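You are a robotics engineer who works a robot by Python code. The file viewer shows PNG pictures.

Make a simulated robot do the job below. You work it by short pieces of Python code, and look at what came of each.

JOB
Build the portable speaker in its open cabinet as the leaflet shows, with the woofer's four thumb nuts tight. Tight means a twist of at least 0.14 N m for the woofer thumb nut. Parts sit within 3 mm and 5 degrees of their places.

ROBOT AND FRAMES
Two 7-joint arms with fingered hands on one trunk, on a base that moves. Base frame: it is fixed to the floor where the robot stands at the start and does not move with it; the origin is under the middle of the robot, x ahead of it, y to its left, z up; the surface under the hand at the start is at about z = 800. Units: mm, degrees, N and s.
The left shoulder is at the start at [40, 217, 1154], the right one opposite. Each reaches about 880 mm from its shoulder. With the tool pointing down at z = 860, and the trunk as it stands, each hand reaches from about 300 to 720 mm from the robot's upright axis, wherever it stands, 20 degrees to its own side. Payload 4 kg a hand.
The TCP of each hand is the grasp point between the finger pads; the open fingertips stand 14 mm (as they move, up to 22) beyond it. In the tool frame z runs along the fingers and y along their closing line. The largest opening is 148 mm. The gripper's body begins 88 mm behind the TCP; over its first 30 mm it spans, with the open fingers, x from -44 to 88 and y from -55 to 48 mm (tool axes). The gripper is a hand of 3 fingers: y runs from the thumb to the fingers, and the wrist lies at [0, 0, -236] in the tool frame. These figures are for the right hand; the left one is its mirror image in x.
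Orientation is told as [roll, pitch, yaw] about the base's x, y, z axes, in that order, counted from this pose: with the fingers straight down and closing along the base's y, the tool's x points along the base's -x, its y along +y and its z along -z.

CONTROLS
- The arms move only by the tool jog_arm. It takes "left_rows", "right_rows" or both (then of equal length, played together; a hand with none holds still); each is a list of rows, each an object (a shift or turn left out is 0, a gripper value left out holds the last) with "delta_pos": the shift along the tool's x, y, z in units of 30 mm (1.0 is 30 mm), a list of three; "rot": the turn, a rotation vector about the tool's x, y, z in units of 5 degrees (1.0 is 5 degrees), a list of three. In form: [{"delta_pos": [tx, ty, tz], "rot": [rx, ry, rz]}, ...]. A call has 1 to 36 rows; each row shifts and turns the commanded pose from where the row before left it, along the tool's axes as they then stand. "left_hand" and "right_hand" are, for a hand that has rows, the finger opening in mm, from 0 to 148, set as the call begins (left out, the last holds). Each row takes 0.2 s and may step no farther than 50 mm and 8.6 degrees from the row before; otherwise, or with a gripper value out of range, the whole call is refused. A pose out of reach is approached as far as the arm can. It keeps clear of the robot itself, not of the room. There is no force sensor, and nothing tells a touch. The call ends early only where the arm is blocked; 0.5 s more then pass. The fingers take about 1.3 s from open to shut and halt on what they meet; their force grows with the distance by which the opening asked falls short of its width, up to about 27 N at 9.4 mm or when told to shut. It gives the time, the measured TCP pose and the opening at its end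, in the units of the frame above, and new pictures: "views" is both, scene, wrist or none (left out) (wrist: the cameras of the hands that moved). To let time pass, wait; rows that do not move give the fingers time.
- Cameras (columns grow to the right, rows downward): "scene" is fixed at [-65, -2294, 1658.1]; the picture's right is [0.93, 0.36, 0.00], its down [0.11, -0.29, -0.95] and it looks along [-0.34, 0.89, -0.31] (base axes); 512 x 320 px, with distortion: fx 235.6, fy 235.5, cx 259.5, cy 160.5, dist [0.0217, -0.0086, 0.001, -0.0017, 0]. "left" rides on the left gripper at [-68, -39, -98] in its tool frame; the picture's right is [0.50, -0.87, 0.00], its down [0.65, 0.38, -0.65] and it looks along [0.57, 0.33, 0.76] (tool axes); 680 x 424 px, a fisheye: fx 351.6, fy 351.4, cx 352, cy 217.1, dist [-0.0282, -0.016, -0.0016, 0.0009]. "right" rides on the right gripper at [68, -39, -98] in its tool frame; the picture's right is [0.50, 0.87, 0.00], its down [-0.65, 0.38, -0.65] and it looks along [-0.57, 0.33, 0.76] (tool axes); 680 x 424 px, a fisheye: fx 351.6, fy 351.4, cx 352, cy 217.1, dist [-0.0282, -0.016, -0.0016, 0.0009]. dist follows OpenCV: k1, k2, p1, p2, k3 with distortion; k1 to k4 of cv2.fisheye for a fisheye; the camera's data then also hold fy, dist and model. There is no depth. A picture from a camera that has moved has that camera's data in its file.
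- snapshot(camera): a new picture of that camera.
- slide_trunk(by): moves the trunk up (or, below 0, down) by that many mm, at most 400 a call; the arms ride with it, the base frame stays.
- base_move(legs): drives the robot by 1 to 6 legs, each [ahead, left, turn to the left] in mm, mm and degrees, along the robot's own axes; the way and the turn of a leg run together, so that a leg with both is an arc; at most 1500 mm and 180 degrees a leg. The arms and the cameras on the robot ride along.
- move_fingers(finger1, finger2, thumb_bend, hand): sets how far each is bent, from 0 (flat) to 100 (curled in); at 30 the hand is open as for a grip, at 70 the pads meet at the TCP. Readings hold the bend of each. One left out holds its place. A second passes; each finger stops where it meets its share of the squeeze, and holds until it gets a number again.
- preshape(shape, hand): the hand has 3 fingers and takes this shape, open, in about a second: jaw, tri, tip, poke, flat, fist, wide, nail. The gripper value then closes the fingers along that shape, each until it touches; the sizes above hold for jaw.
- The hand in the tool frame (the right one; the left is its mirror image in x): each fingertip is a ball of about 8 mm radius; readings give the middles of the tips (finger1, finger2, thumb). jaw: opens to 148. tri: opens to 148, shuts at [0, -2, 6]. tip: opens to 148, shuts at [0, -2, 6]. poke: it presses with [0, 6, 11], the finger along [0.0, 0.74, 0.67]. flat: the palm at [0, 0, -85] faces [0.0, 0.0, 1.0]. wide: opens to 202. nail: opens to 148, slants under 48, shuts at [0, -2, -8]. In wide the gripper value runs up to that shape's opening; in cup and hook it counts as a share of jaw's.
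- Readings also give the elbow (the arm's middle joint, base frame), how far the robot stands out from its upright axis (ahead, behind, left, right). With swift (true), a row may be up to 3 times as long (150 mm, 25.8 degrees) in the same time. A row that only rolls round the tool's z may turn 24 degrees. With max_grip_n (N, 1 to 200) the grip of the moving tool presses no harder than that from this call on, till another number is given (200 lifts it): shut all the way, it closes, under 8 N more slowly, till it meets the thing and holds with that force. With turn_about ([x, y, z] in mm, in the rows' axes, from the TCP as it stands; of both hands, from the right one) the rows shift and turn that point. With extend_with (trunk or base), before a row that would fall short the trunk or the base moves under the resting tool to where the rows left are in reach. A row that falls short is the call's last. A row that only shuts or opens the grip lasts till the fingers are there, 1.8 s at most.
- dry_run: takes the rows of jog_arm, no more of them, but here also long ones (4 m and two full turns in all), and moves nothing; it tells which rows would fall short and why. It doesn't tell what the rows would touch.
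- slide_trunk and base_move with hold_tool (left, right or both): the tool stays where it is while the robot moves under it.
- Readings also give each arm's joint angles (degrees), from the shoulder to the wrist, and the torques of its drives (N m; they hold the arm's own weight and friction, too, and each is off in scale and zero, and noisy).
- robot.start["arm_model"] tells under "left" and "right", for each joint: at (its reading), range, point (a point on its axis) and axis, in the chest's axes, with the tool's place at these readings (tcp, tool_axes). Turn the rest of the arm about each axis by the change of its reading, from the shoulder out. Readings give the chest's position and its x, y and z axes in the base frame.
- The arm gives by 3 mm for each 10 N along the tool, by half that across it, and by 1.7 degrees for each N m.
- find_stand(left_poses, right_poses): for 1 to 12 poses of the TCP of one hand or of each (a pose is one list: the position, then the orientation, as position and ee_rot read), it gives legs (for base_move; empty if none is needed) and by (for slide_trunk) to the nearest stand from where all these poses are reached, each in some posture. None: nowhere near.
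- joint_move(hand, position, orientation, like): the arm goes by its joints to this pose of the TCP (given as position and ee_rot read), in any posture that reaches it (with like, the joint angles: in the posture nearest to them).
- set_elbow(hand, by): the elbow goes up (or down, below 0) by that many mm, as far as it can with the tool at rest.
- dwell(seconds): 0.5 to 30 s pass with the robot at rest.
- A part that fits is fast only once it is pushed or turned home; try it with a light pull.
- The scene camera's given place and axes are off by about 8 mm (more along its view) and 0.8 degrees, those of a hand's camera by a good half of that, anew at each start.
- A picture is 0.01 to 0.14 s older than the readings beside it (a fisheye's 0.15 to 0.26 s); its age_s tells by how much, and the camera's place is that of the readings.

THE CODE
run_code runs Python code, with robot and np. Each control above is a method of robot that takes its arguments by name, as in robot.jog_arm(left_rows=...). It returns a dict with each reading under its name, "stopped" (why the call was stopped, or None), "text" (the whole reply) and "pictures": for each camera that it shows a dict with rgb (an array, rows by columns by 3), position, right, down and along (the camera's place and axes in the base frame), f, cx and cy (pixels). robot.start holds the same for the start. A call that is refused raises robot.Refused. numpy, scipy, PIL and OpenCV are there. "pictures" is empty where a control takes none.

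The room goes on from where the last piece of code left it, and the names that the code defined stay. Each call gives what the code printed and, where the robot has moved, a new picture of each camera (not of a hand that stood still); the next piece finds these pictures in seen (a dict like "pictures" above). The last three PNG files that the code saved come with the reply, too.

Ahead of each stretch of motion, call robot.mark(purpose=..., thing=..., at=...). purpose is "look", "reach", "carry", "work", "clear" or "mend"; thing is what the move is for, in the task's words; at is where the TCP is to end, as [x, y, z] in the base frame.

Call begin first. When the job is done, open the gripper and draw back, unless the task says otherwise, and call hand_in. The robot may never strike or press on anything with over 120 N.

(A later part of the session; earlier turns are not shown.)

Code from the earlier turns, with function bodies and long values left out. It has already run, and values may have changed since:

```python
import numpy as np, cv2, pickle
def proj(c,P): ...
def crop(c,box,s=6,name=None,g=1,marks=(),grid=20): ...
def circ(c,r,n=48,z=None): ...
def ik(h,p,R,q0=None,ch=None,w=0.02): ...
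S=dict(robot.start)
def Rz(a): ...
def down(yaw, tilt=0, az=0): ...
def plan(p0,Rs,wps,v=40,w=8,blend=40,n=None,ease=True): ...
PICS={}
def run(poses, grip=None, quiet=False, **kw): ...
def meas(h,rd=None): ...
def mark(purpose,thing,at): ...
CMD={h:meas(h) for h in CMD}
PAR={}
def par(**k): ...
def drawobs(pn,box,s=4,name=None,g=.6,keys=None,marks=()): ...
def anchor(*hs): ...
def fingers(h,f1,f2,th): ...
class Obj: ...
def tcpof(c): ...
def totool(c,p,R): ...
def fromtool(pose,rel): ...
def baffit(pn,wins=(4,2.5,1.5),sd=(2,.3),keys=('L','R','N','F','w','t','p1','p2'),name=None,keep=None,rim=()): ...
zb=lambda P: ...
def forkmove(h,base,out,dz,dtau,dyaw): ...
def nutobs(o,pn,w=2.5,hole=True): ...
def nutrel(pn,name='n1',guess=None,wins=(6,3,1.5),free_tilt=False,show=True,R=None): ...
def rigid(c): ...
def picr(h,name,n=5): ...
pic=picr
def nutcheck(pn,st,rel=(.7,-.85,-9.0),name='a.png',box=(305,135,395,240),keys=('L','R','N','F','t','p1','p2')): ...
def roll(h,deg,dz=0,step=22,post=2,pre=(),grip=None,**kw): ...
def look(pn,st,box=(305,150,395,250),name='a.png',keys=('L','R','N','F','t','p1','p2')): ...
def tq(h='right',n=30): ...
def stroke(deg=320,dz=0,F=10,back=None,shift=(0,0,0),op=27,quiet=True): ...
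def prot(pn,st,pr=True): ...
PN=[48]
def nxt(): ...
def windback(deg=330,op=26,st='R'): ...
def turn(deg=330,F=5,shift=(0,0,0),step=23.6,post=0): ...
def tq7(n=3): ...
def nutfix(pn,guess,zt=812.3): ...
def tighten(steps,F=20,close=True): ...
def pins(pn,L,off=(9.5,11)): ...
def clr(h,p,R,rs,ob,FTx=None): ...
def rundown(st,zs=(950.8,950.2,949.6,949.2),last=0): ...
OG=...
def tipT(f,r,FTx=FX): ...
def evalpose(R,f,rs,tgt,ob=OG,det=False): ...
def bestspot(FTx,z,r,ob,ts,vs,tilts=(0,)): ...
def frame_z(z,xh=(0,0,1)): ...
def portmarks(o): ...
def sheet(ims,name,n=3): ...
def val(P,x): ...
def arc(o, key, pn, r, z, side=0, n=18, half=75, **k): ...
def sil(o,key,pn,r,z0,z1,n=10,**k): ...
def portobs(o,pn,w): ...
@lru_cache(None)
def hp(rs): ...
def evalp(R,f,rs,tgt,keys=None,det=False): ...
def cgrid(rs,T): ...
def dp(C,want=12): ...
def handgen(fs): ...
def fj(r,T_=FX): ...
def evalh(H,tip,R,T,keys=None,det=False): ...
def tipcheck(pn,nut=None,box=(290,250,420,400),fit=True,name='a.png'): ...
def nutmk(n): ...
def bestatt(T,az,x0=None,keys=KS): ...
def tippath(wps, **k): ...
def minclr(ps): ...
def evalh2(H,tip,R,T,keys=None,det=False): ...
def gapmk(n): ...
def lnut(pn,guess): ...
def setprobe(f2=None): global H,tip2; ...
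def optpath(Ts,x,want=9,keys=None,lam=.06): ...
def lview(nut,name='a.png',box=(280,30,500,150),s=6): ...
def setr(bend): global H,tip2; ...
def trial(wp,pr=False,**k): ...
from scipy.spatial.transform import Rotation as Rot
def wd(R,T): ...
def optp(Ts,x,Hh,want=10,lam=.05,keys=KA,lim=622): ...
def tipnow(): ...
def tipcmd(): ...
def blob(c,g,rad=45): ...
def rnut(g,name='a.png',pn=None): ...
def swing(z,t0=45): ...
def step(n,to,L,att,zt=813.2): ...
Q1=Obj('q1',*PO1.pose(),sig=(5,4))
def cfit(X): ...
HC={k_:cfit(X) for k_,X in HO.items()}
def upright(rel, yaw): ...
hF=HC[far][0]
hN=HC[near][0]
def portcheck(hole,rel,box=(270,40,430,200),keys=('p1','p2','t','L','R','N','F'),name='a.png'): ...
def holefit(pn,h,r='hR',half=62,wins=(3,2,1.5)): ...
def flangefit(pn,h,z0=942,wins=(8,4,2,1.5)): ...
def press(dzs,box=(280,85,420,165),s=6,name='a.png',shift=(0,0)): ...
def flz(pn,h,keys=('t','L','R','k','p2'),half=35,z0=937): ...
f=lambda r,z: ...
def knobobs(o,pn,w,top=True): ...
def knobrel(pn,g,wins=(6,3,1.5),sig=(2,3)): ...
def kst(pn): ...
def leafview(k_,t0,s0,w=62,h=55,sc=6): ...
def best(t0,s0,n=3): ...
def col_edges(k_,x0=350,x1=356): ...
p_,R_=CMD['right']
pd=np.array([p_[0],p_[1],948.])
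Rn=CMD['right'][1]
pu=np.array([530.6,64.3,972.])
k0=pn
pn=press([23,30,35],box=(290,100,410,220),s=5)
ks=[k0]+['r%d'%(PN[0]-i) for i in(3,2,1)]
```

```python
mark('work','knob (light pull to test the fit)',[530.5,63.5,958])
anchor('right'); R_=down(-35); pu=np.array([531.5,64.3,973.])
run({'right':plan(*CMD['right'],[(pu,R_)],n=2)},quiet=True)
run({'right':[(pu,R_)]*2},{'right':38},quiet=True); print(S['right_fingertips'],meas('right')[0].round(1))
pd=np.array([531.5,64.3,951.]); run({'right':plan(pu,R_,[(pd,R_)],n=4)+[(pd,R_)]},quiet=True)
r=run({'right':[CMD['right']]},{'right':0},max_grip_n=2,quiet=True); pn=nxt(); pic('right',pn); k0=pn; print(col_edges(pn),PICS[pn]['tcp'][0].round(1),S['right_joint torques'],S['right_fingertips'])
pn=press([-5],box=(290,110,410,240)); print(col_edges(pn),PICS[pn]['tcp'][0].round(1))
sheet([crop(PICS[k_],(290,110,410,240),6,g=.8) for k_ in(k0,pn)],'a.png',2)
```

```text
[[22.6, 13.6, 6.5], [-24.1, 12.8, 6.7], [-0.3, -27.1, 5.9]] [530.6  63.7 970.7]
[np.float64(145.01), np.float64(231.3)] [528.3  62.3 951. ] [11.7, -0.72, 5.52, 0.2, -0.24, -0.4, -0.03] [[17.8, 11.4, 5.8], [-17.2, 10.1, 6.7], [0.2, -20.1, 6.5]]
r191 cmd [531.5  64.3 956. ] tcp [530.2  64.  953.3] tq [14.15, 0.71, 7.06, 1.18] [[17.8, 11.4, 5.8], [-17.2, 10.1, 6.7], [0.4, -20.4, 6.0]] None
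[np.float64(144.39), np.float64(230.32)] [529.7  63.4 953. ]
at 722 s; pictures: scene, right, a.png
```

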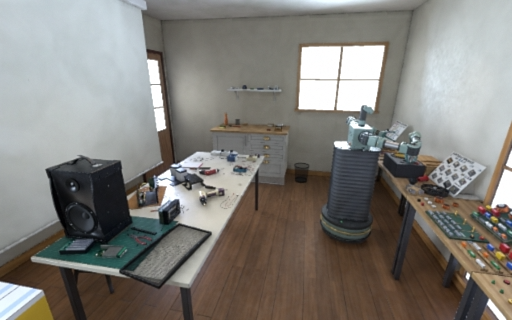

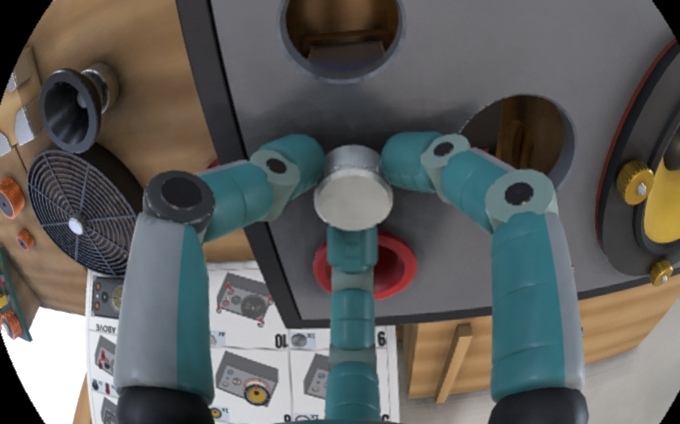

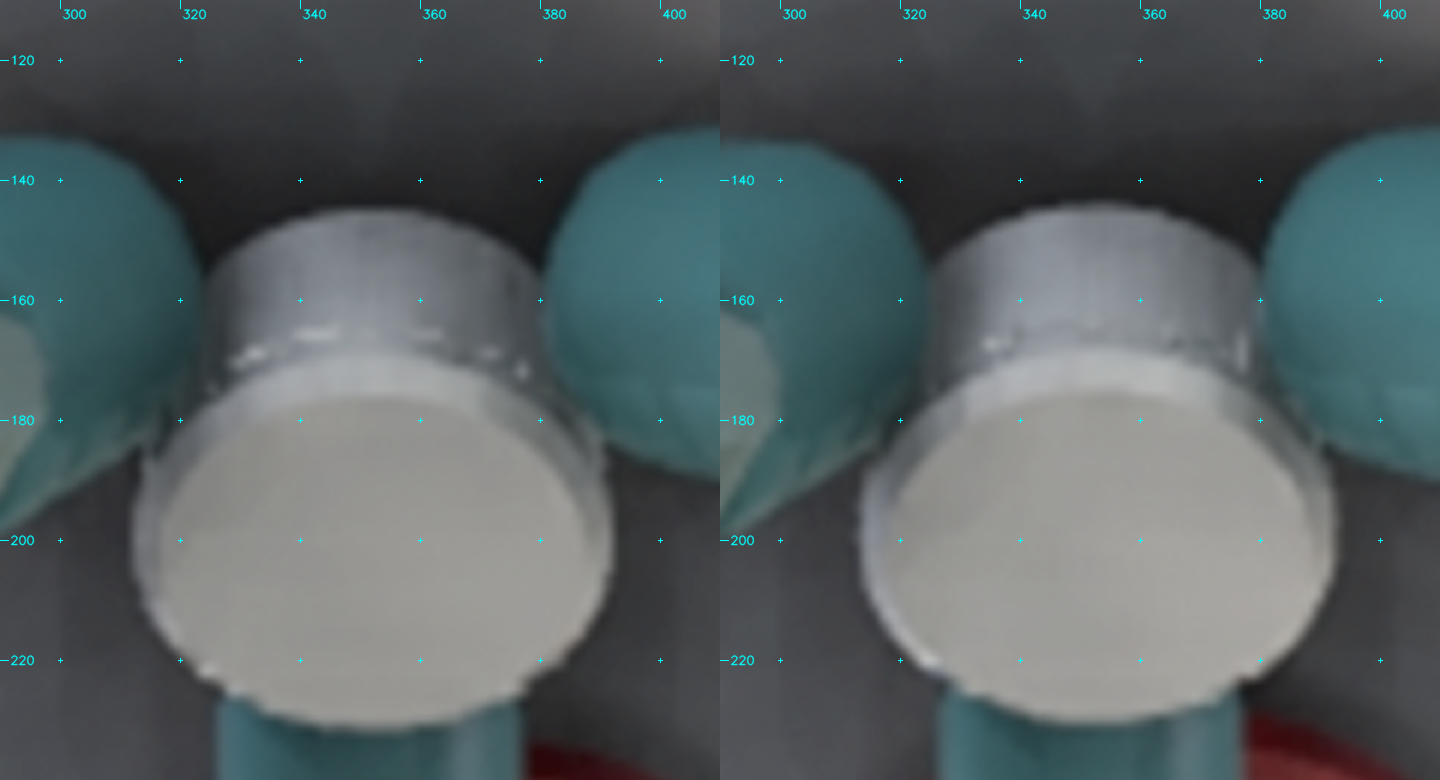

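```python
pn=press([-5],box=(290,110,410,240)); print(col_edges(pn),PICS[pn]['tcp'][0].round(1))
```

```text
r192 cmd [531.5  64.3 961. ] tcp [532.4  64.6 957.8] tq [14.01, -0.39, 7.51, 0.14] [[17.8, 11.4, 5.8], [-17.2, 10.1, 6.7], [0.4, -20.4, 6.0]] None
[np.float64(144.3), np.float64(230.32)] [531.9  64.1 958.7]
at 723 s; pictures: scene, right, a.png
```

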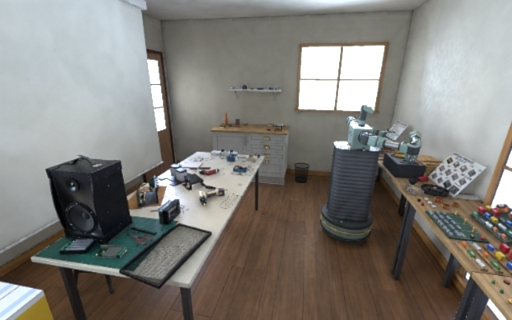

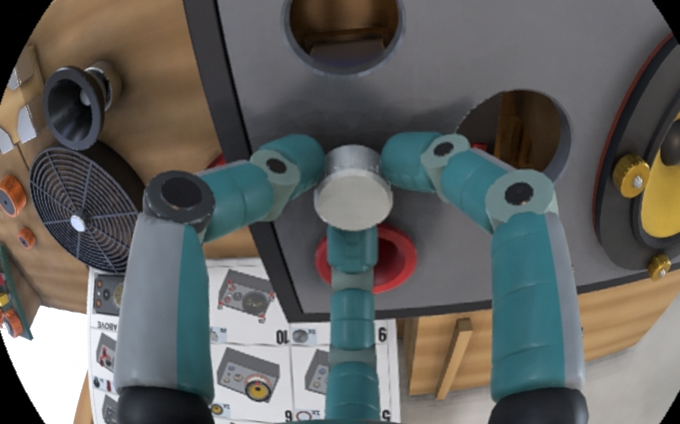

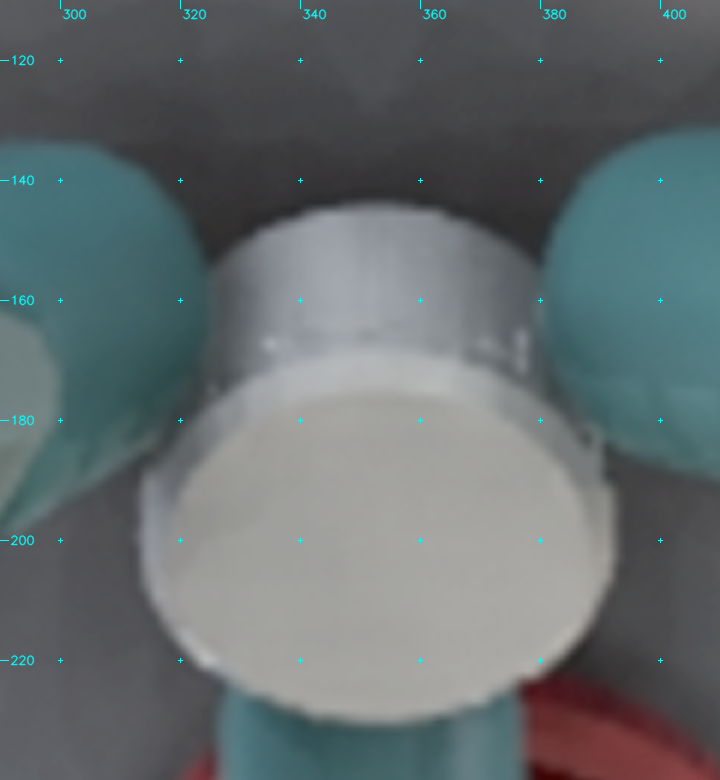

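```python
mark('carry','knob',[531,64,951])
p_,R_=CMD['right']; pd=np.array([531.,64.,952.]); run({'right':plan(p_,R_,[(pd,R_)],n=3)},quiet=True)
mark('clear','knob',[531,55,985])
run({'right':[(pd,R_)]*3},{'right':44},quiet=True,max_grip_n=200); pn=nxt(); pic('right',pn); print(col_edges(pn),PICS[pn]['tcp'][0].round(1)); kst(pn)
par(oRf=(26,.2),oT=(4.5,.2),oL=(81.5,1))
Q1=Obj('q1b',*Q1.pose(),sig=(4,3))
def lyobs(o,pn,w):
    k=dict(win=w,thr=2); p,R=o.pose(); cl=R.T@(PICS[pn]['position']-p)
    if cl[2]<0: arc(o,'fn',pn,'oRf',0,1,**k)
    else: arc(o,'ff',pn,'oRf',0,-1,**k); arc(o,'fn',pn,'oRf',lambda P:-P['oT'],1,**k)
    if cl[2]<-PAR['oL']: arc(o,'ef',pn,'oRt',lambda P:-P['oL'],-1,**k)
    else: arc(o,'en',pn,'oRt',lambda P:-P['oL'],1,**k)
    sil(o,'s',pn,'oRt',-12,lambda P:-P['oL'],**k)
KS_=('r148','r149','r150','r158','r159','r160')
for w_ in(5,3,1.5):
    for k_ in KS_: lyobs(Q1,k_,w_)
    Q1.fit(extra=('oL',))
print(Q1.pose()[0].round(1),Q1.pose()[1][:,2].round(3),PAR['oL'])
ims=[]
for k_ in('r149','r158','r159','r164'):
    c=PICS[k_]; u=np.ravel(proj(c,Q1.pose()[0]-40*Q1.pose()[1][:,2])); x0,y0=int(u[0]-95),int(max(0,u[1]-95)); ims.append(crop(c,(x0,y0,x0+190,y0+190),3,g=.7,grid=100,marks=portmarks(Q1)))
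sheet(ims,'a.png',2)
```

```text
[np.float64(146.17), np.float64(232.11)] [529.4  64.2 950.3]

r193 [-0.38 -1.21 -0.24 -0.05  0.2  -0.  ]; 
rms 0.46 bad: []
r193 tcp [529.  63. 950.] knob top [528.1  62.7 956.2] [ 0.5 -0.8 -6.1]
[660.6 -15.9 826.2] [0.889 0.451 0.073] 83.73233619274441
at 726 s; pictures: scene, right, a.png
```

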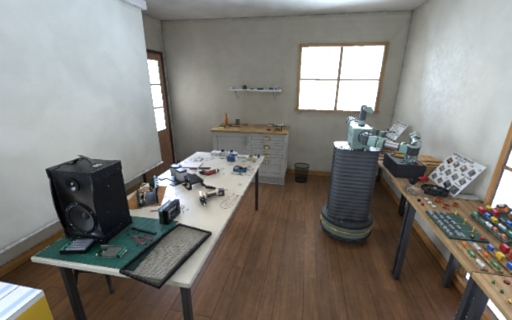

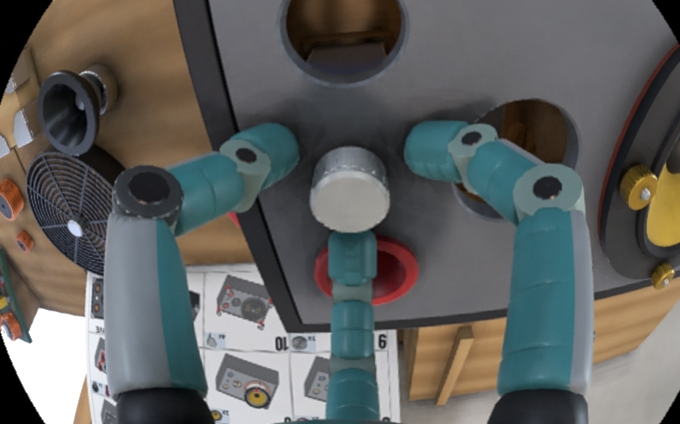

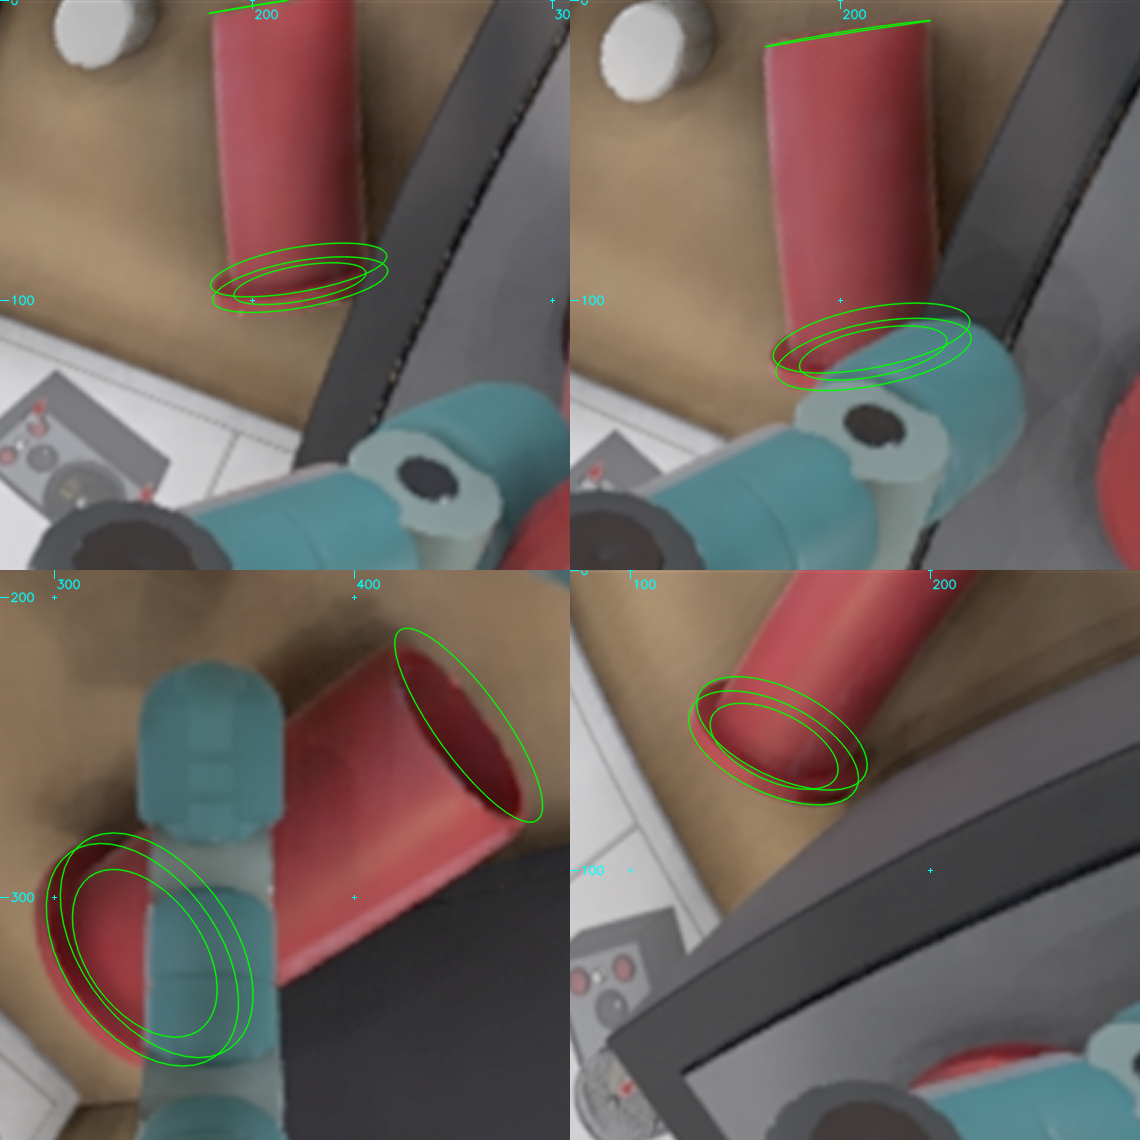

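```python
par(oL=(81.5,.3))
T0_=np.array([662.2,-16,828.6]); A_=np.array([.889,.451,.073]); A_/=np.linalg.norm(A_)
def grasp1(phi,beta,s,dz,T0=None,A=None,r=38):
    T0=T0_ if T0 is None else T0; A=A_ if A is None else A
    w=np.cross([0,0,1],A); w/=np.linalg.norm(w); up=np.cross(A,w)
    ph,be=np.radians(phi),np.radians(90-beta)
    z0=-up*np.cos(ph)+w*np.sin(ph); y0=-A; x=np.cross(y0,z0)
    z=z0*np.cos(be)+y0*np.sin(be); y=np.cross(z,x); R=np.c_[x,y,z]
    P=T0-s*A-dz*z0
    return P-R@np.array([0,15,6]),R
ob={k_:OG[k_] for k_ in('leaf','grille','cab','tweeter','table','rside','p1f','p1')}
for phi in(22,27,32):
  for s in(26,30,34):
    p_,R_=grasp1(phi,76,s,3); print(phi,s,p_.round(0),clr('right',p_,R_,(37,37,38),ob)[:4])
```

```text
22 26 [654. -22. 833.] [(0.6, 'leaf', 'cam'), (2.9, 'p1', 'f10'), (4.6, 'cab', 'f21'), (7.0, 'table', 'f10')]
22 30 [650. -24. 832.] [(2.8, 'p1', 'f10'), (3.5, 'leaf', 'cam'), (6.5, 'cab', 'f21'), (6.7, 'table', 'f10')]
22 34 [647. -26. 832.] [(2.7, 'p1', 'f10'), (6.5, 'leaf', 'cam'), (6.5, 'table', 'f10'), (7.9, 'p1f', 'th0')]
27 26 [654. -23. 832.] [(-6.3, 'leaf', 'cam'), (2.6, 'p1', 'f10'), (4.4, 'table', 'f10'), (8.3, 'cab', 'f20')]
27 30 [651. -25. 832.] [(-3.3, 'leaf', 'cam'), (2.5, 'p1', 'f10'), (4.1, 'table', 'f10'), (10.1, 'cab', 'f20')]
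27 34 [647. -26. 832.] [(-0.4, 'leaf', 'cam'), (2.4, 'p1', 'f10'), (3.8, 'table', 'f10'), (7.9, 'p1f', 'th0')]
32 26 [654. -23. 832.] [(-12.9, 'leaf', 'cam'), (1.8, 'table', 'f10'), (2.4, 'p1', 'f10'), (9.9, 'cab', 'f20')]
32 30 [651. -25. 832.] [(-10.0, 'leaf', 'cam'), (1.5, 'table', 'f10'), (2.3, 'p1', 'f10'), (11.7, 'cab', 'f20')]
32 34 [647. -27. 832.] [(-7.1, 'leaf', 'cam'), (1.2, 'table', 'f10'), (2.2, 'p1', 'f10'), (7.9, 'p1f', 'th0')]
at 726 s; pictures: none, as the robot has not moved
```

```python
for phi,be,s in((22,84,30),(24,84,30),(24,88,28),(24,84,28),(24,81,30)):
    p_,R_=grasp1(phi,be,s,3); print(phi,be,s,p_.round(0),clr('right',p_,R_,(37,37,38),ob)[:5])
pg,Rg=grasp1(24,84,29,3); q=np.array(S['right_joint angles'])
ps=plan(*CMD['right'],[(np.array([531,55,985.]),down(-25)),(np.array([600,-50,960.]),down(60)),(pg-45*Rg[:,2],Rg),(pg,Rg)],v=25,w=8.4,blend=30)
for i,(p_,R_) in enumerate(ps):
    r_=ik('right',p_,R_,q); q=r_[0]
    if i%4==0 or i==len(ps)-1: print(p_.round(0),np.round(q),r_[1])
qg=q.copy()
Rt=np.c_[np.cross([0,0,1],A_)/np.linalg.norm(np.cross([0,0,1],A_)),np.cross(A_,np.cross([0,0,1],A_))/np.linalg.norm(np.cross([0,0,1],A_)),A_]
rel1=(Rg.T@(T0_-pg),Rg.T@Rt); print(rel1[0].round(1),rel1[1][:,2].round(3))
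def insert1(rel,Az,zb,h=None):
    # hand pose: tube upright, its lower end at height zb over hole h, tool z toward azimuth Az
    h=hN if h is None else h; a=rel[1][:,2]; f=np.array([0,0,1.])-a*a[2]; f/=np.linalg.norm(f)
    Mt=np.c_[f,np.cross(a,f),a]; Mw=Rz(Az); R=Mw@Mt.T
    return np.array([h[0],h[1],zb+PAR['oL']])-R@rel[0],R
OG['knob']=lambda X:np.maximum(np.hypot(X[:,0]-529,X[:,1]-63)-14,X[:,2]-957)
for Az in(30,45,60,75,90):
    p_,R_=insert1(rel1,Az,934.8-25); q=qg.copy()
    for a_,b_ in plan(pg+[0,-30,140],Rg,[(p_+[0,0,45],R_),(p_,R_)],v=25,w=8.4): r_=ik('right',a_,b_,q); q=r_[0]
    print(Az,p_.round(0),np.round(q),r_[1],clr('right',p_,R_,(30,30,38),{k_:OG[k_] for k_ in('cab','knob','woof')})[:2],(p_-236*R_[:,2]).round(0))
```

```text
22 84 30 [650. -25. 834.] [(2.7, 'p1', 'f10'), (6.3, 'table', 'f10'), (8.3, 'cab', 'f20'), (13.3, 'p1f', 'th0'), (16.7, 'leaf', 'cam')]
24 84 30 [650. -25. 834.] [(2.6, 'p1', 'f10'), (5.2, 'table', 'f10'), (9.1, 'cab', 'f20'), (13.3, 'p1f', 'th0'), (13.8, 'leaf', 'cam')]
24 88 28 [652. -25. 835.] [(2.6, 'p1', 'f10'), (5.1, 'table', 'f10'), (8.1, 'cab', 'f20'), (15.7, 'p1f', 'th0'), (19.0, 'leaf', 'cam')]
24 84 28 [652. -25. 834.] [(2.6, 'p1', 'f10'), (5.4, 'table', 'f10'), (8.2, 'cab', 'f20'), (12.3, 'leaf', 'cam'), (15.3, 'p1f', 'th0')]
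24 81 30 [650. -25. 834.] [(2.6, 'p1', 'f10'), (5.4, 'table', 'f10'), (8.8, 'leaf', 'cam'), (9.2, 'cab', 'f20'), (12.9, 'p1f', 'th0')]
[531.  62. 960.] [  86.   37.  -76.  111. -135.  128.  150.] 0.0
[549.  27. 978.] [  92.   41.  -81.  107. -128.  123.  116.] 0.0
[576. -13. 969.] [  95.   44.  -88.  100. -124.  116.   76.] 0.0
[604. -45. 952.] [  96.   46.  -93.   92. -120.  110.   38.] 0.0
[635. -45. 911.] [  89.   43.  -92.   75. -108.  103.   -5.] 0.0
[657. -34. 857.] [  84.   33.  -94.   49. -100.  107.  -49.] 0.0
[651. -25. 834.] [  81.   33.  -93.   51. -100.  104.  -46.] 0.0
[ -0.  -14.2   6. ] [ 0.    -0.995 -0.105]
30 [465.  61. 978.] [ -15.   44.   -8.  142. -162.   26.   10.] 47.6 [(8.6, 'cab', 'f21'), (30.1, 'knob', 'f10')] [ 262.  -56. 1003.]
45 [466.  60. 978.] [  -8.   66.  -17.  142. -162.   13.   31.] 10.6 [(9.0, 'cab', 'f21'), (23.3, 'knob', 'f10')] [ 300. -106. 1003.]
60 [468.  59. 978.] [  2.  72. -25. 134. -47.  14. -79.] 0.0 [(8.7, 'cab', 'f21'), (17.0, 'knob', 'f10')] [ 350. -145. 1003.]
75 [469.  58. 978.] [  28.   74.  -48.  121.  -30.   37. -105.] 0.0 [(7.2, 'cab', 'f21'), (12.1, 'knob', 'f10')] [ 409. -169. 1003.]
90 [471.  58. 978.] [  40.   67.  -54.  109.  -41.   62. -109.] 0.0 [(5.5, 'knob', 'f10'), (7.2, 'cab', 'f11')] [ 471. -177. 1003.]
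at 726 s; pictures: none, as the robot has not moved
```

```python
anchor('right'); p_,R_=CMD['right']; ph_=pg-45*Rg[:,2]
ps=plan(p_,R_,[(p_+[0,-3,34],R_),(np.array([590,-45,972.]),down(55)),(ph_-30*Rg[:,2],Rg),(ph_,Rg)],v=25,w=8.4,blend=22)
obA={k_:OG[k_] for k_ in('leaf','grille','cab','tweeter','table','rside','p1f','p1','knob')}
print(len(ps),[clr('right',p,R,(40,)*3,obA)[0] for p,R in ps])
```

```text
24 [(9.4, 'cab', 'f10'), (17.9, 'knob', 'f10'), (11.8, 'knob', 'f10'), (11.1, 'knob', 'f10'), (10.0, 'knob', 'f10'), (9.0, 'knob', 'f10'), (7.9, 'knob', 'f10'), (19.6, 'knob', 'f10'), (28.0, 'cab', 'f20'), (26.9, 'cab', 'f20'), (25.8, 'cab', 'f20'), (24.6, 'cab', 'f20'), (22.9, 'cab', 'f20'), (21.3, 'cab', 'f20'), (19.0, 'cab', 'f20'), (15.7, 'cab', 'f20'), (14.3, 'cab', 'f20'), (15.3, 'cab', 'f20'), (18.0, 'cab', 'f20'), (22.2, 'cab', 'f20'), (27.1, 'cab', 'f20'), (29.7, 'cab', 'f20'), (25.7, 'cab', 'f20'), (22.8, 'cab', 'f20')]
at 726 s; pictures: none, as the robot has not moved
```

```python
ps=plan(p_,R_,[(p_+[0,-3,42],R_),(np.array([590,-48,978.]),down(55)),(ph_-30*Rg[:,2],Rg),(ph_,Rg)],v=25,w=8.4,blend=22)
mark('reach','port tube (the lying one)',pg)
r=run({'right':ps+[ps[-1]]*2},{'right':66})
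pn=nxt(); c=pic('right',pn)
Q1=Obj('q1c',T0_,Rt,sig=(4,2)); par(q1c_z=(828.6,.7))
for w_ in(8,4,2,1.5): lyobs(Q1,pn,w_); Q1.fit()
print(Q1.pose()[0].round(1),Q1.pose()[1][:,2].round(3),tcpof(c)[0].round(1))
drawobs(pn,(220,20,480,260),4,g=.7,marks=portmarks(Q1),name='a.png')
```

```text
right [661.1 -43.7 872.6] [  1.7 -24.3 118.2] err [ 0.2 -3.2 -2.9] [ 0.2  0.4 -0.4] w 67.0 bend [53.0, 52.0, 52.0] tips [[35.2, 20.1, 5.5], [-36.4, 21.7, 5.5], [-0.1, -41.5, 5.6]] 
  q [86.1, 33.9, -95.8, 49.7, -98.7, 108.1, -49.6] tq [15.65, 0.89, 5.38, 0.75, 0.15, 0.04, -0.01]
clock 731.0 chest [  84.5  228.3 1153.3]
[662.5 -17.1 827.1] [0.891 0.448 0.079] [661.5 -43.5 872.3]
at 731 s; pictures: scene, right, a.png
```

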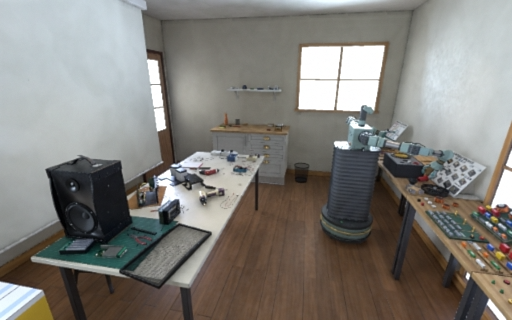

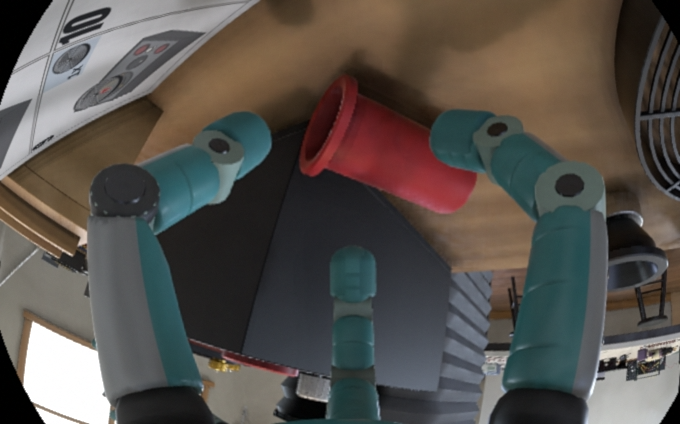

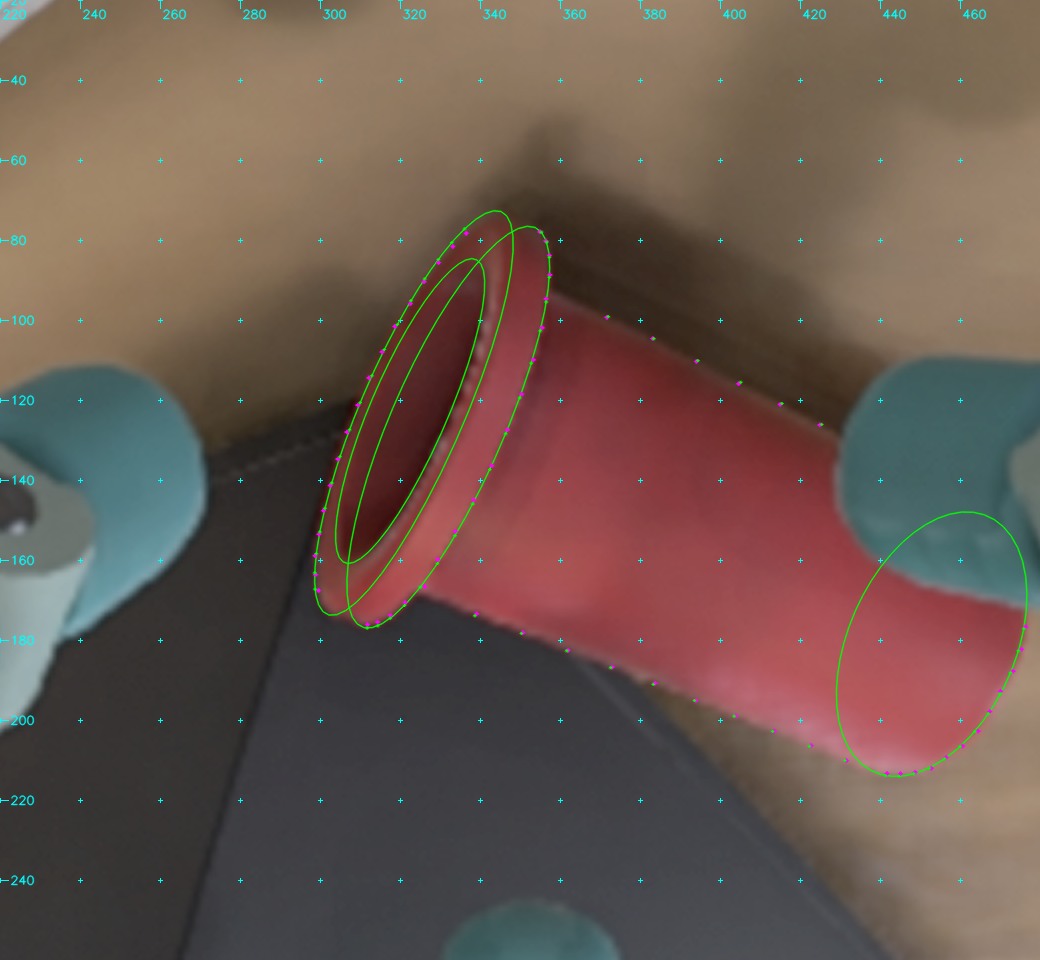

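```python
print(c['position'].round(1))
mk=[np.linspace([410.3,11,934.8],[648.8,10.3,934.8],30),circ([hF[0],hF[1],939.3],26),circ([528.8,62.8,955.8],13.5),circ([528.8,62.8,938.3],13.5)]
a=crop(c,(200,335,345,415),9,g=.6,marks=mk); b=crop(c,(200,335,345,415),9,g=.6)
sheet([a,b],'a.png',1)
```

```text
[ 744.9 -114.3  935.1]
at 731 s; pictures: a.png
```

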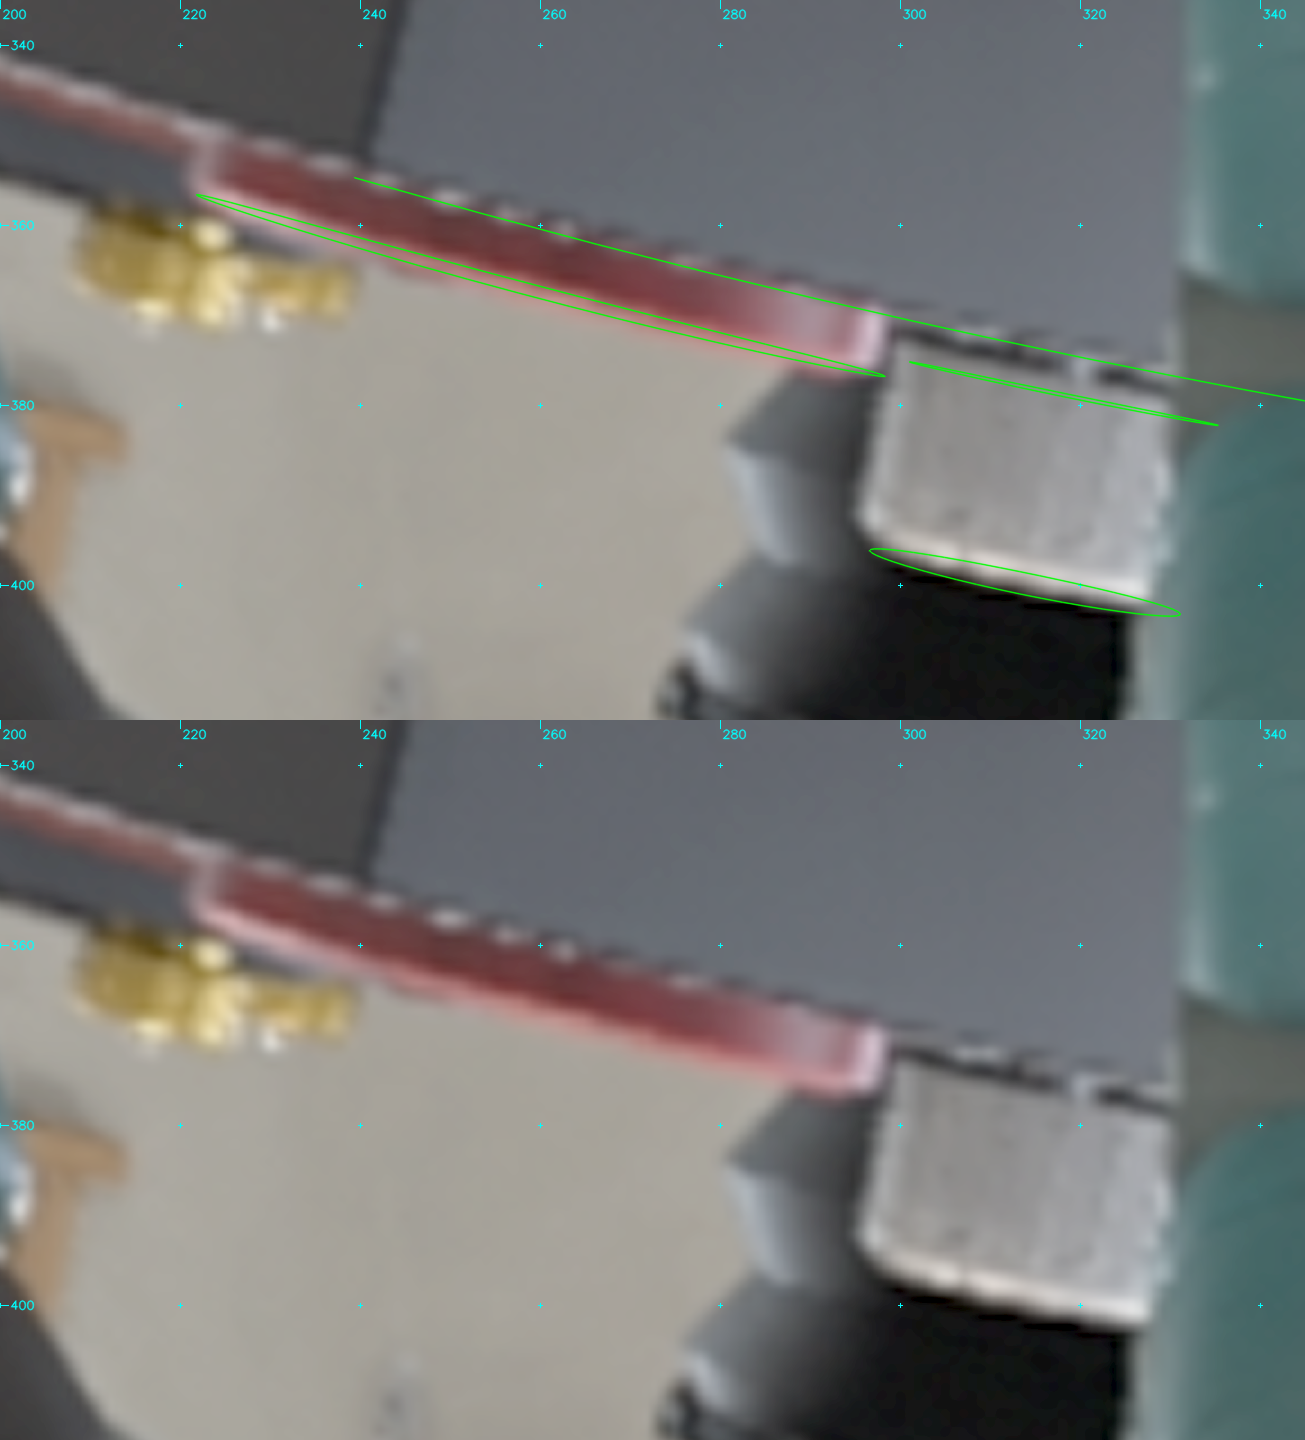

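```python
T1,R1=Q1.pose(); A1=R1[:,2]
pg,Rg=grasp1(24,84,29,2.5,T0=T1,A=A1); print(pg.round(1))
p_,R_=CMD['right']; e=p_-tcpof(c)[0]; print(e.round(1))
tgt=pg+e*.6
ps=plan(p_,R_,[(tgt,Rg)],n=7); r=run({'right':ps+[ps[-1]]*2})
pn=nxt(); c=pic('right',pn)
o=Obj('q1d',T1,R1,sig=(3,1.5))
for w_ in(6,3,1.5): lyobs(o,pn,w_); o.fit()
rl=totool(c,*o.pose()); print(rl[0].round(1),rl[1][:,2].round(3),'axis at y=15',(rl[0]+rl[1][:,2]*(15-rl[0][1])/rl[1][1,2]).round(1))
drawobs(pn,(220,60,520,300),4,g=.7,marks=portmarks(o),name='a.png')
```

```text
[651.4 -25.9 832.3]
[-0.5  3.1  3.2]
right [650.2 -25.6 832.4] [  1.1 -24.  118.3] err [-0.8 -1.6 -1.8] [ 0.1  0.1 -0.4] w 67.0 bend [53.0, 52.0, 52.0] tips [[35.2, 20.1, 5.5], [-36.4, 21.7, 5.5], [-0.1, -41.5, 5.6]] 
  q [81.5, 34.5, -93.8, 54.7, -98.6, 101.5, -43.5] tq [15.84, 1.61, 5.57, 1.26, 0.23, 0.03, 0.04]
clock 732.8 chest [  84.4  228.3 1153.3]
[ -0.8 -14.2   7.1] [ 0.001 -0.995 -0.104] axis at y=15 [-0.8 15.  10.2]
at 733 s; pictures: scene, right, a.png
```

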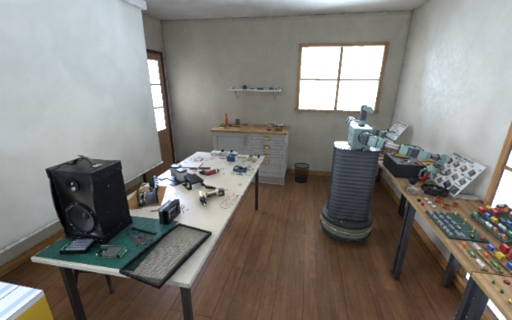

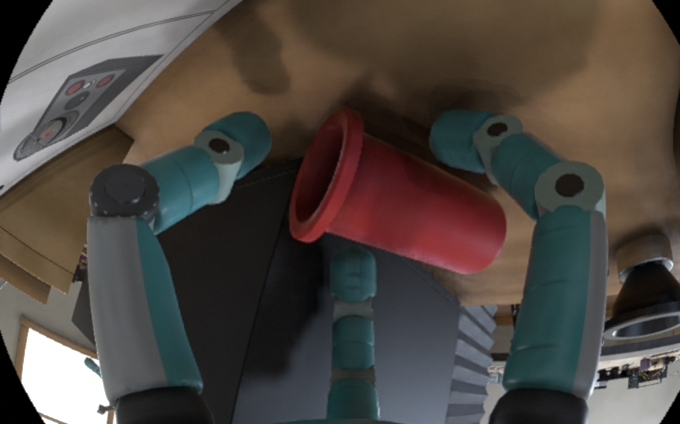

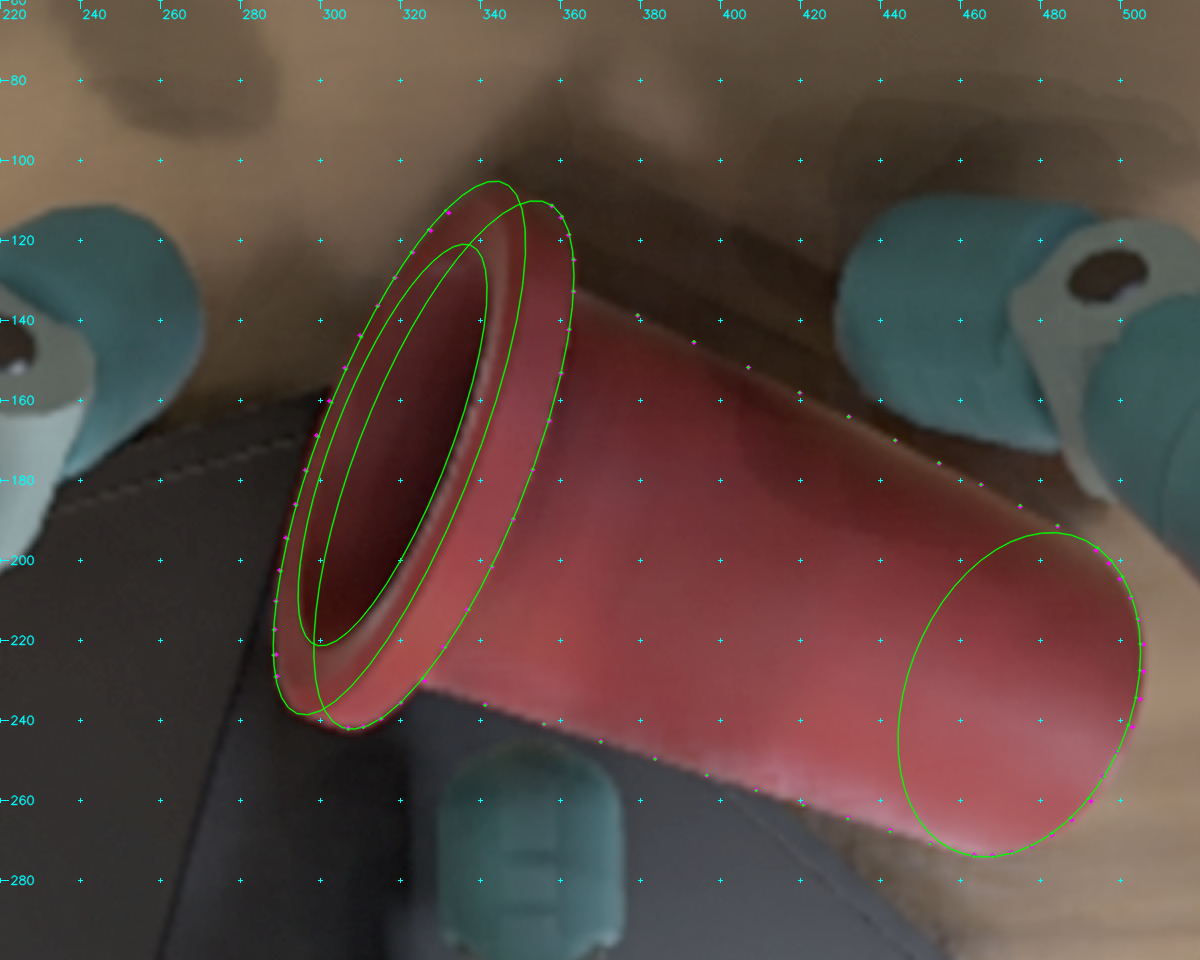

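```python
p_,R_=CMD['right']; Pp=p_+R_@np.array([0,15,10.])
Rn=Rot.from_rotvec(R_[:,1]*np.radians(0)).as_matrix()@R_
dR=Rot.from_matrix(grasp1(21,84,29,0,T0=T1,A=A1)[1]@Rg.T).as_matrix(); Rn=dR@R_; pn_=Pp-Rn@np.array([.6,15,6.5])
print(clr('right',pn_-(p_-meas('right')[0]),Rn,(35,35,38),obA)[:4])
r=run({'right':plan(p_,R_,[(pn_,Rn)],n=3)+[(pn_,Rn)]},{'right':60},max_grip_n=8)
fingers('right',70,70,None)
pn=nxt(); c=pic('right',pn)
def tuberel(pn,g,wins=(8,4,2,1.5),sig=(4,5)):
    c=PICS[pn]; o=Obj('t_'+pn,*fromtool(tcpof(c),g),sig=sig)
    for w_ in wins: lyobs(o,pn,w_); o.fit()
    rl=totool(c,*o.pose()); print(pn,rl[0].round(1),rl[1][:,2].round(3),'axis at y=15',(rl[0]+rl[1][:,2]*(15-rl[0][1])/rl[1][1,2]).round(1))
    return rl,o
rl,o=tuberel(pn,(rl[0]+[0,0,-3.5],rl[1]))
drawobs(pn,(220,60,540,320),3.5,g=.7,marks=portmarks(o),name='a.png')
```

```text
[(0.5, 'p1', 'f10'), (2.4, 'table', 'f10'), (7.0, 'cab', 'f21'), (12.7, 'p1f', 'th0')]
right [649.4 -24.3 830.2] [  1.1 -21.3 118.5] err [-0.5 -2.2 -1.1] [0.4 0.1 0. ] w 59.1 bend [54.0, 54.0, 54.0] tips [[31.8, 18.3, 6.2], [-31.9, 19.1, 5.8], [0.3, -38.0, 5.8]] 
  q [81.8, 35.2, -93.9, 58.4, -100.4, 99.4, -39.5] tq [16.41, 0.95, 5.61, 1.07, 0.08, -0.09, -0.04]
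clock 733.9 chest [  84.3  228.3 1153.3]
right [649.3 -24.4 830.6] [  1.1 -21.3 118.5] err [-0.6 -2.3 -0.7] [0.4 0.1 0. ] w 45.4 bend [56.0, 57.0, 54.0] tips [[27.0, 15.8, 10.4], [-26.7, 15.4, 9.8], [0.3, -38.0, 5.8]] 
  q [81.8, 35.3, -93.9, 58.4, -100.4, 99.4, -39.5] tq [16.09, 0.4, 5.75, 1.04, 0.15, -0.02, -0.04]
clock 735.3 chest [  84.2  228.4 1153.3]
r196 [  0.8 -14.2   4.3] [ 0.006 -0.995 -0.101] axis at y=15 [ 0.6 15.   7.3]
at 735 s; pictures: scene, right, a.png
```

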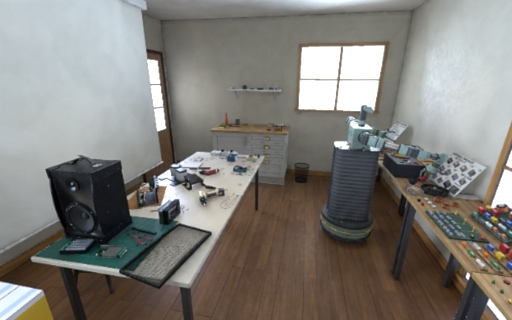

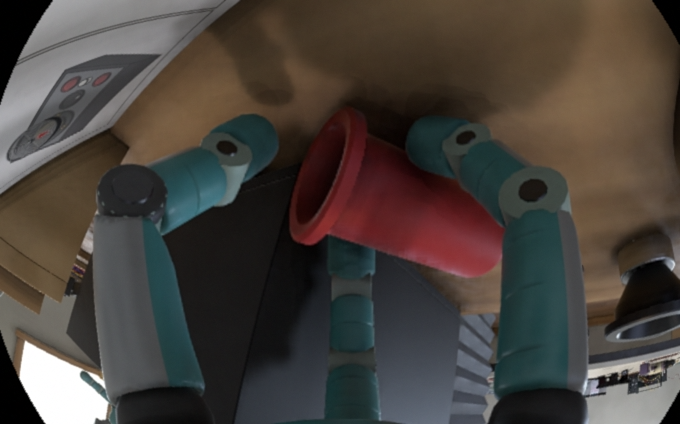

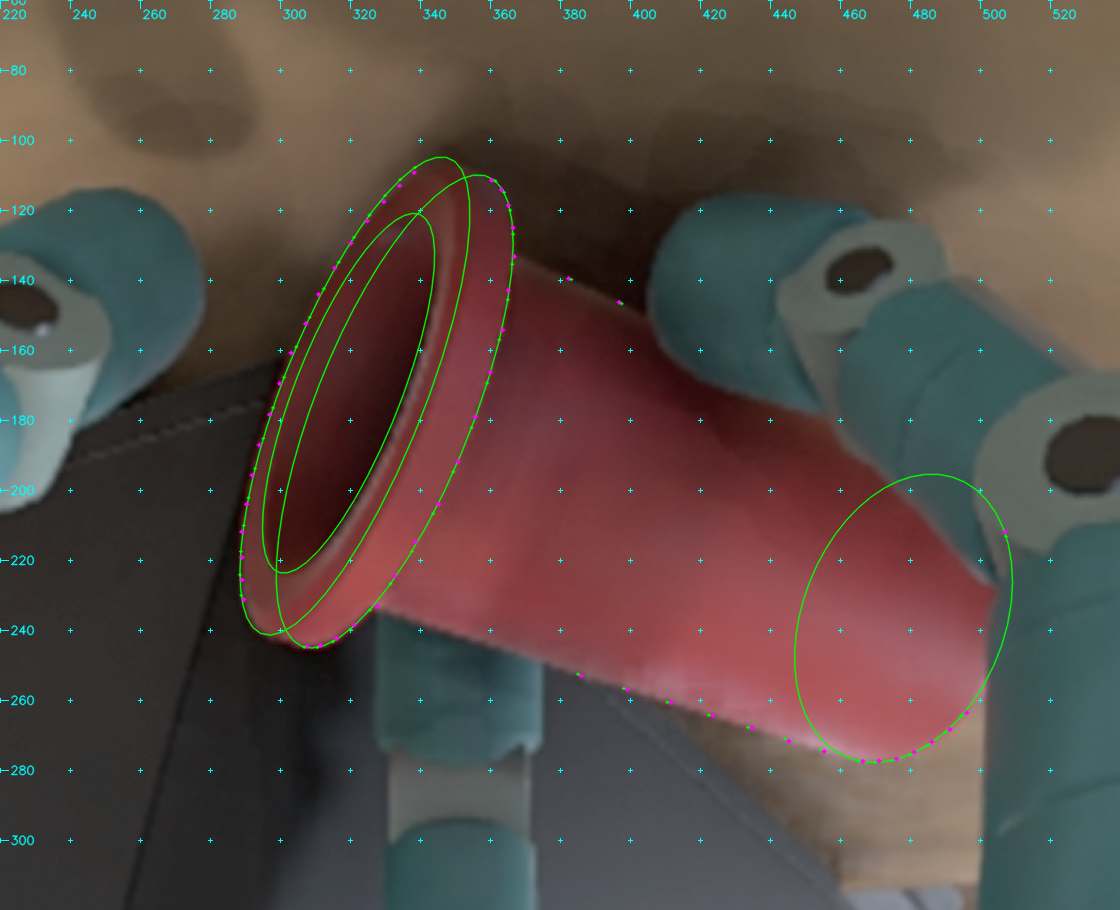

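```python
mark('carry','port tube',insert1(rl,80,934.8-25)[0])
p_,R_=CMD['right']; ps=plan(p_,R_,[(p_+[0,-6,22],R_),(p_+[-15,-30,75],R_)],v=14,w=5,blend=10); r=run({'right':ps+[ps[-1]]})
pn=nxt(); c=pic('right',pn); rl,o=tuberel(pn,rl)
drawobs(pn,(220,60,540,320),3.5,g=.7,marks=portmarks(o),name='a.png')
```

```text
right [635.6 -55.5 904.7] [  1.  -21.4 118.5] err [ 0.7 -3.4 -1.6] [0.5 0.1 0. ] w 43.4 bend [57.0, 57.0, 54.0] tips [[25.8, 14.8, 11.1], [-25.7, 15.5, 11.0], [0.3, -38.0, 5.8]] 
  q [89.9, 41.4, -95.4, 65.1, -100.6, 106.8, -40.7] tq [15.81, 0.0, 5.35, 0.2, 0.34, 0.13, -0.15]
clock 737.4 chest [  84.1  228.1 1153.3]
r197 [ -0.3 -14.3   3.9] [-0.015 -0.988 -0.155] axis at y=15 [ 0.2 15.   8.5]
at 737 s; pictures: scene, right, a.png
```

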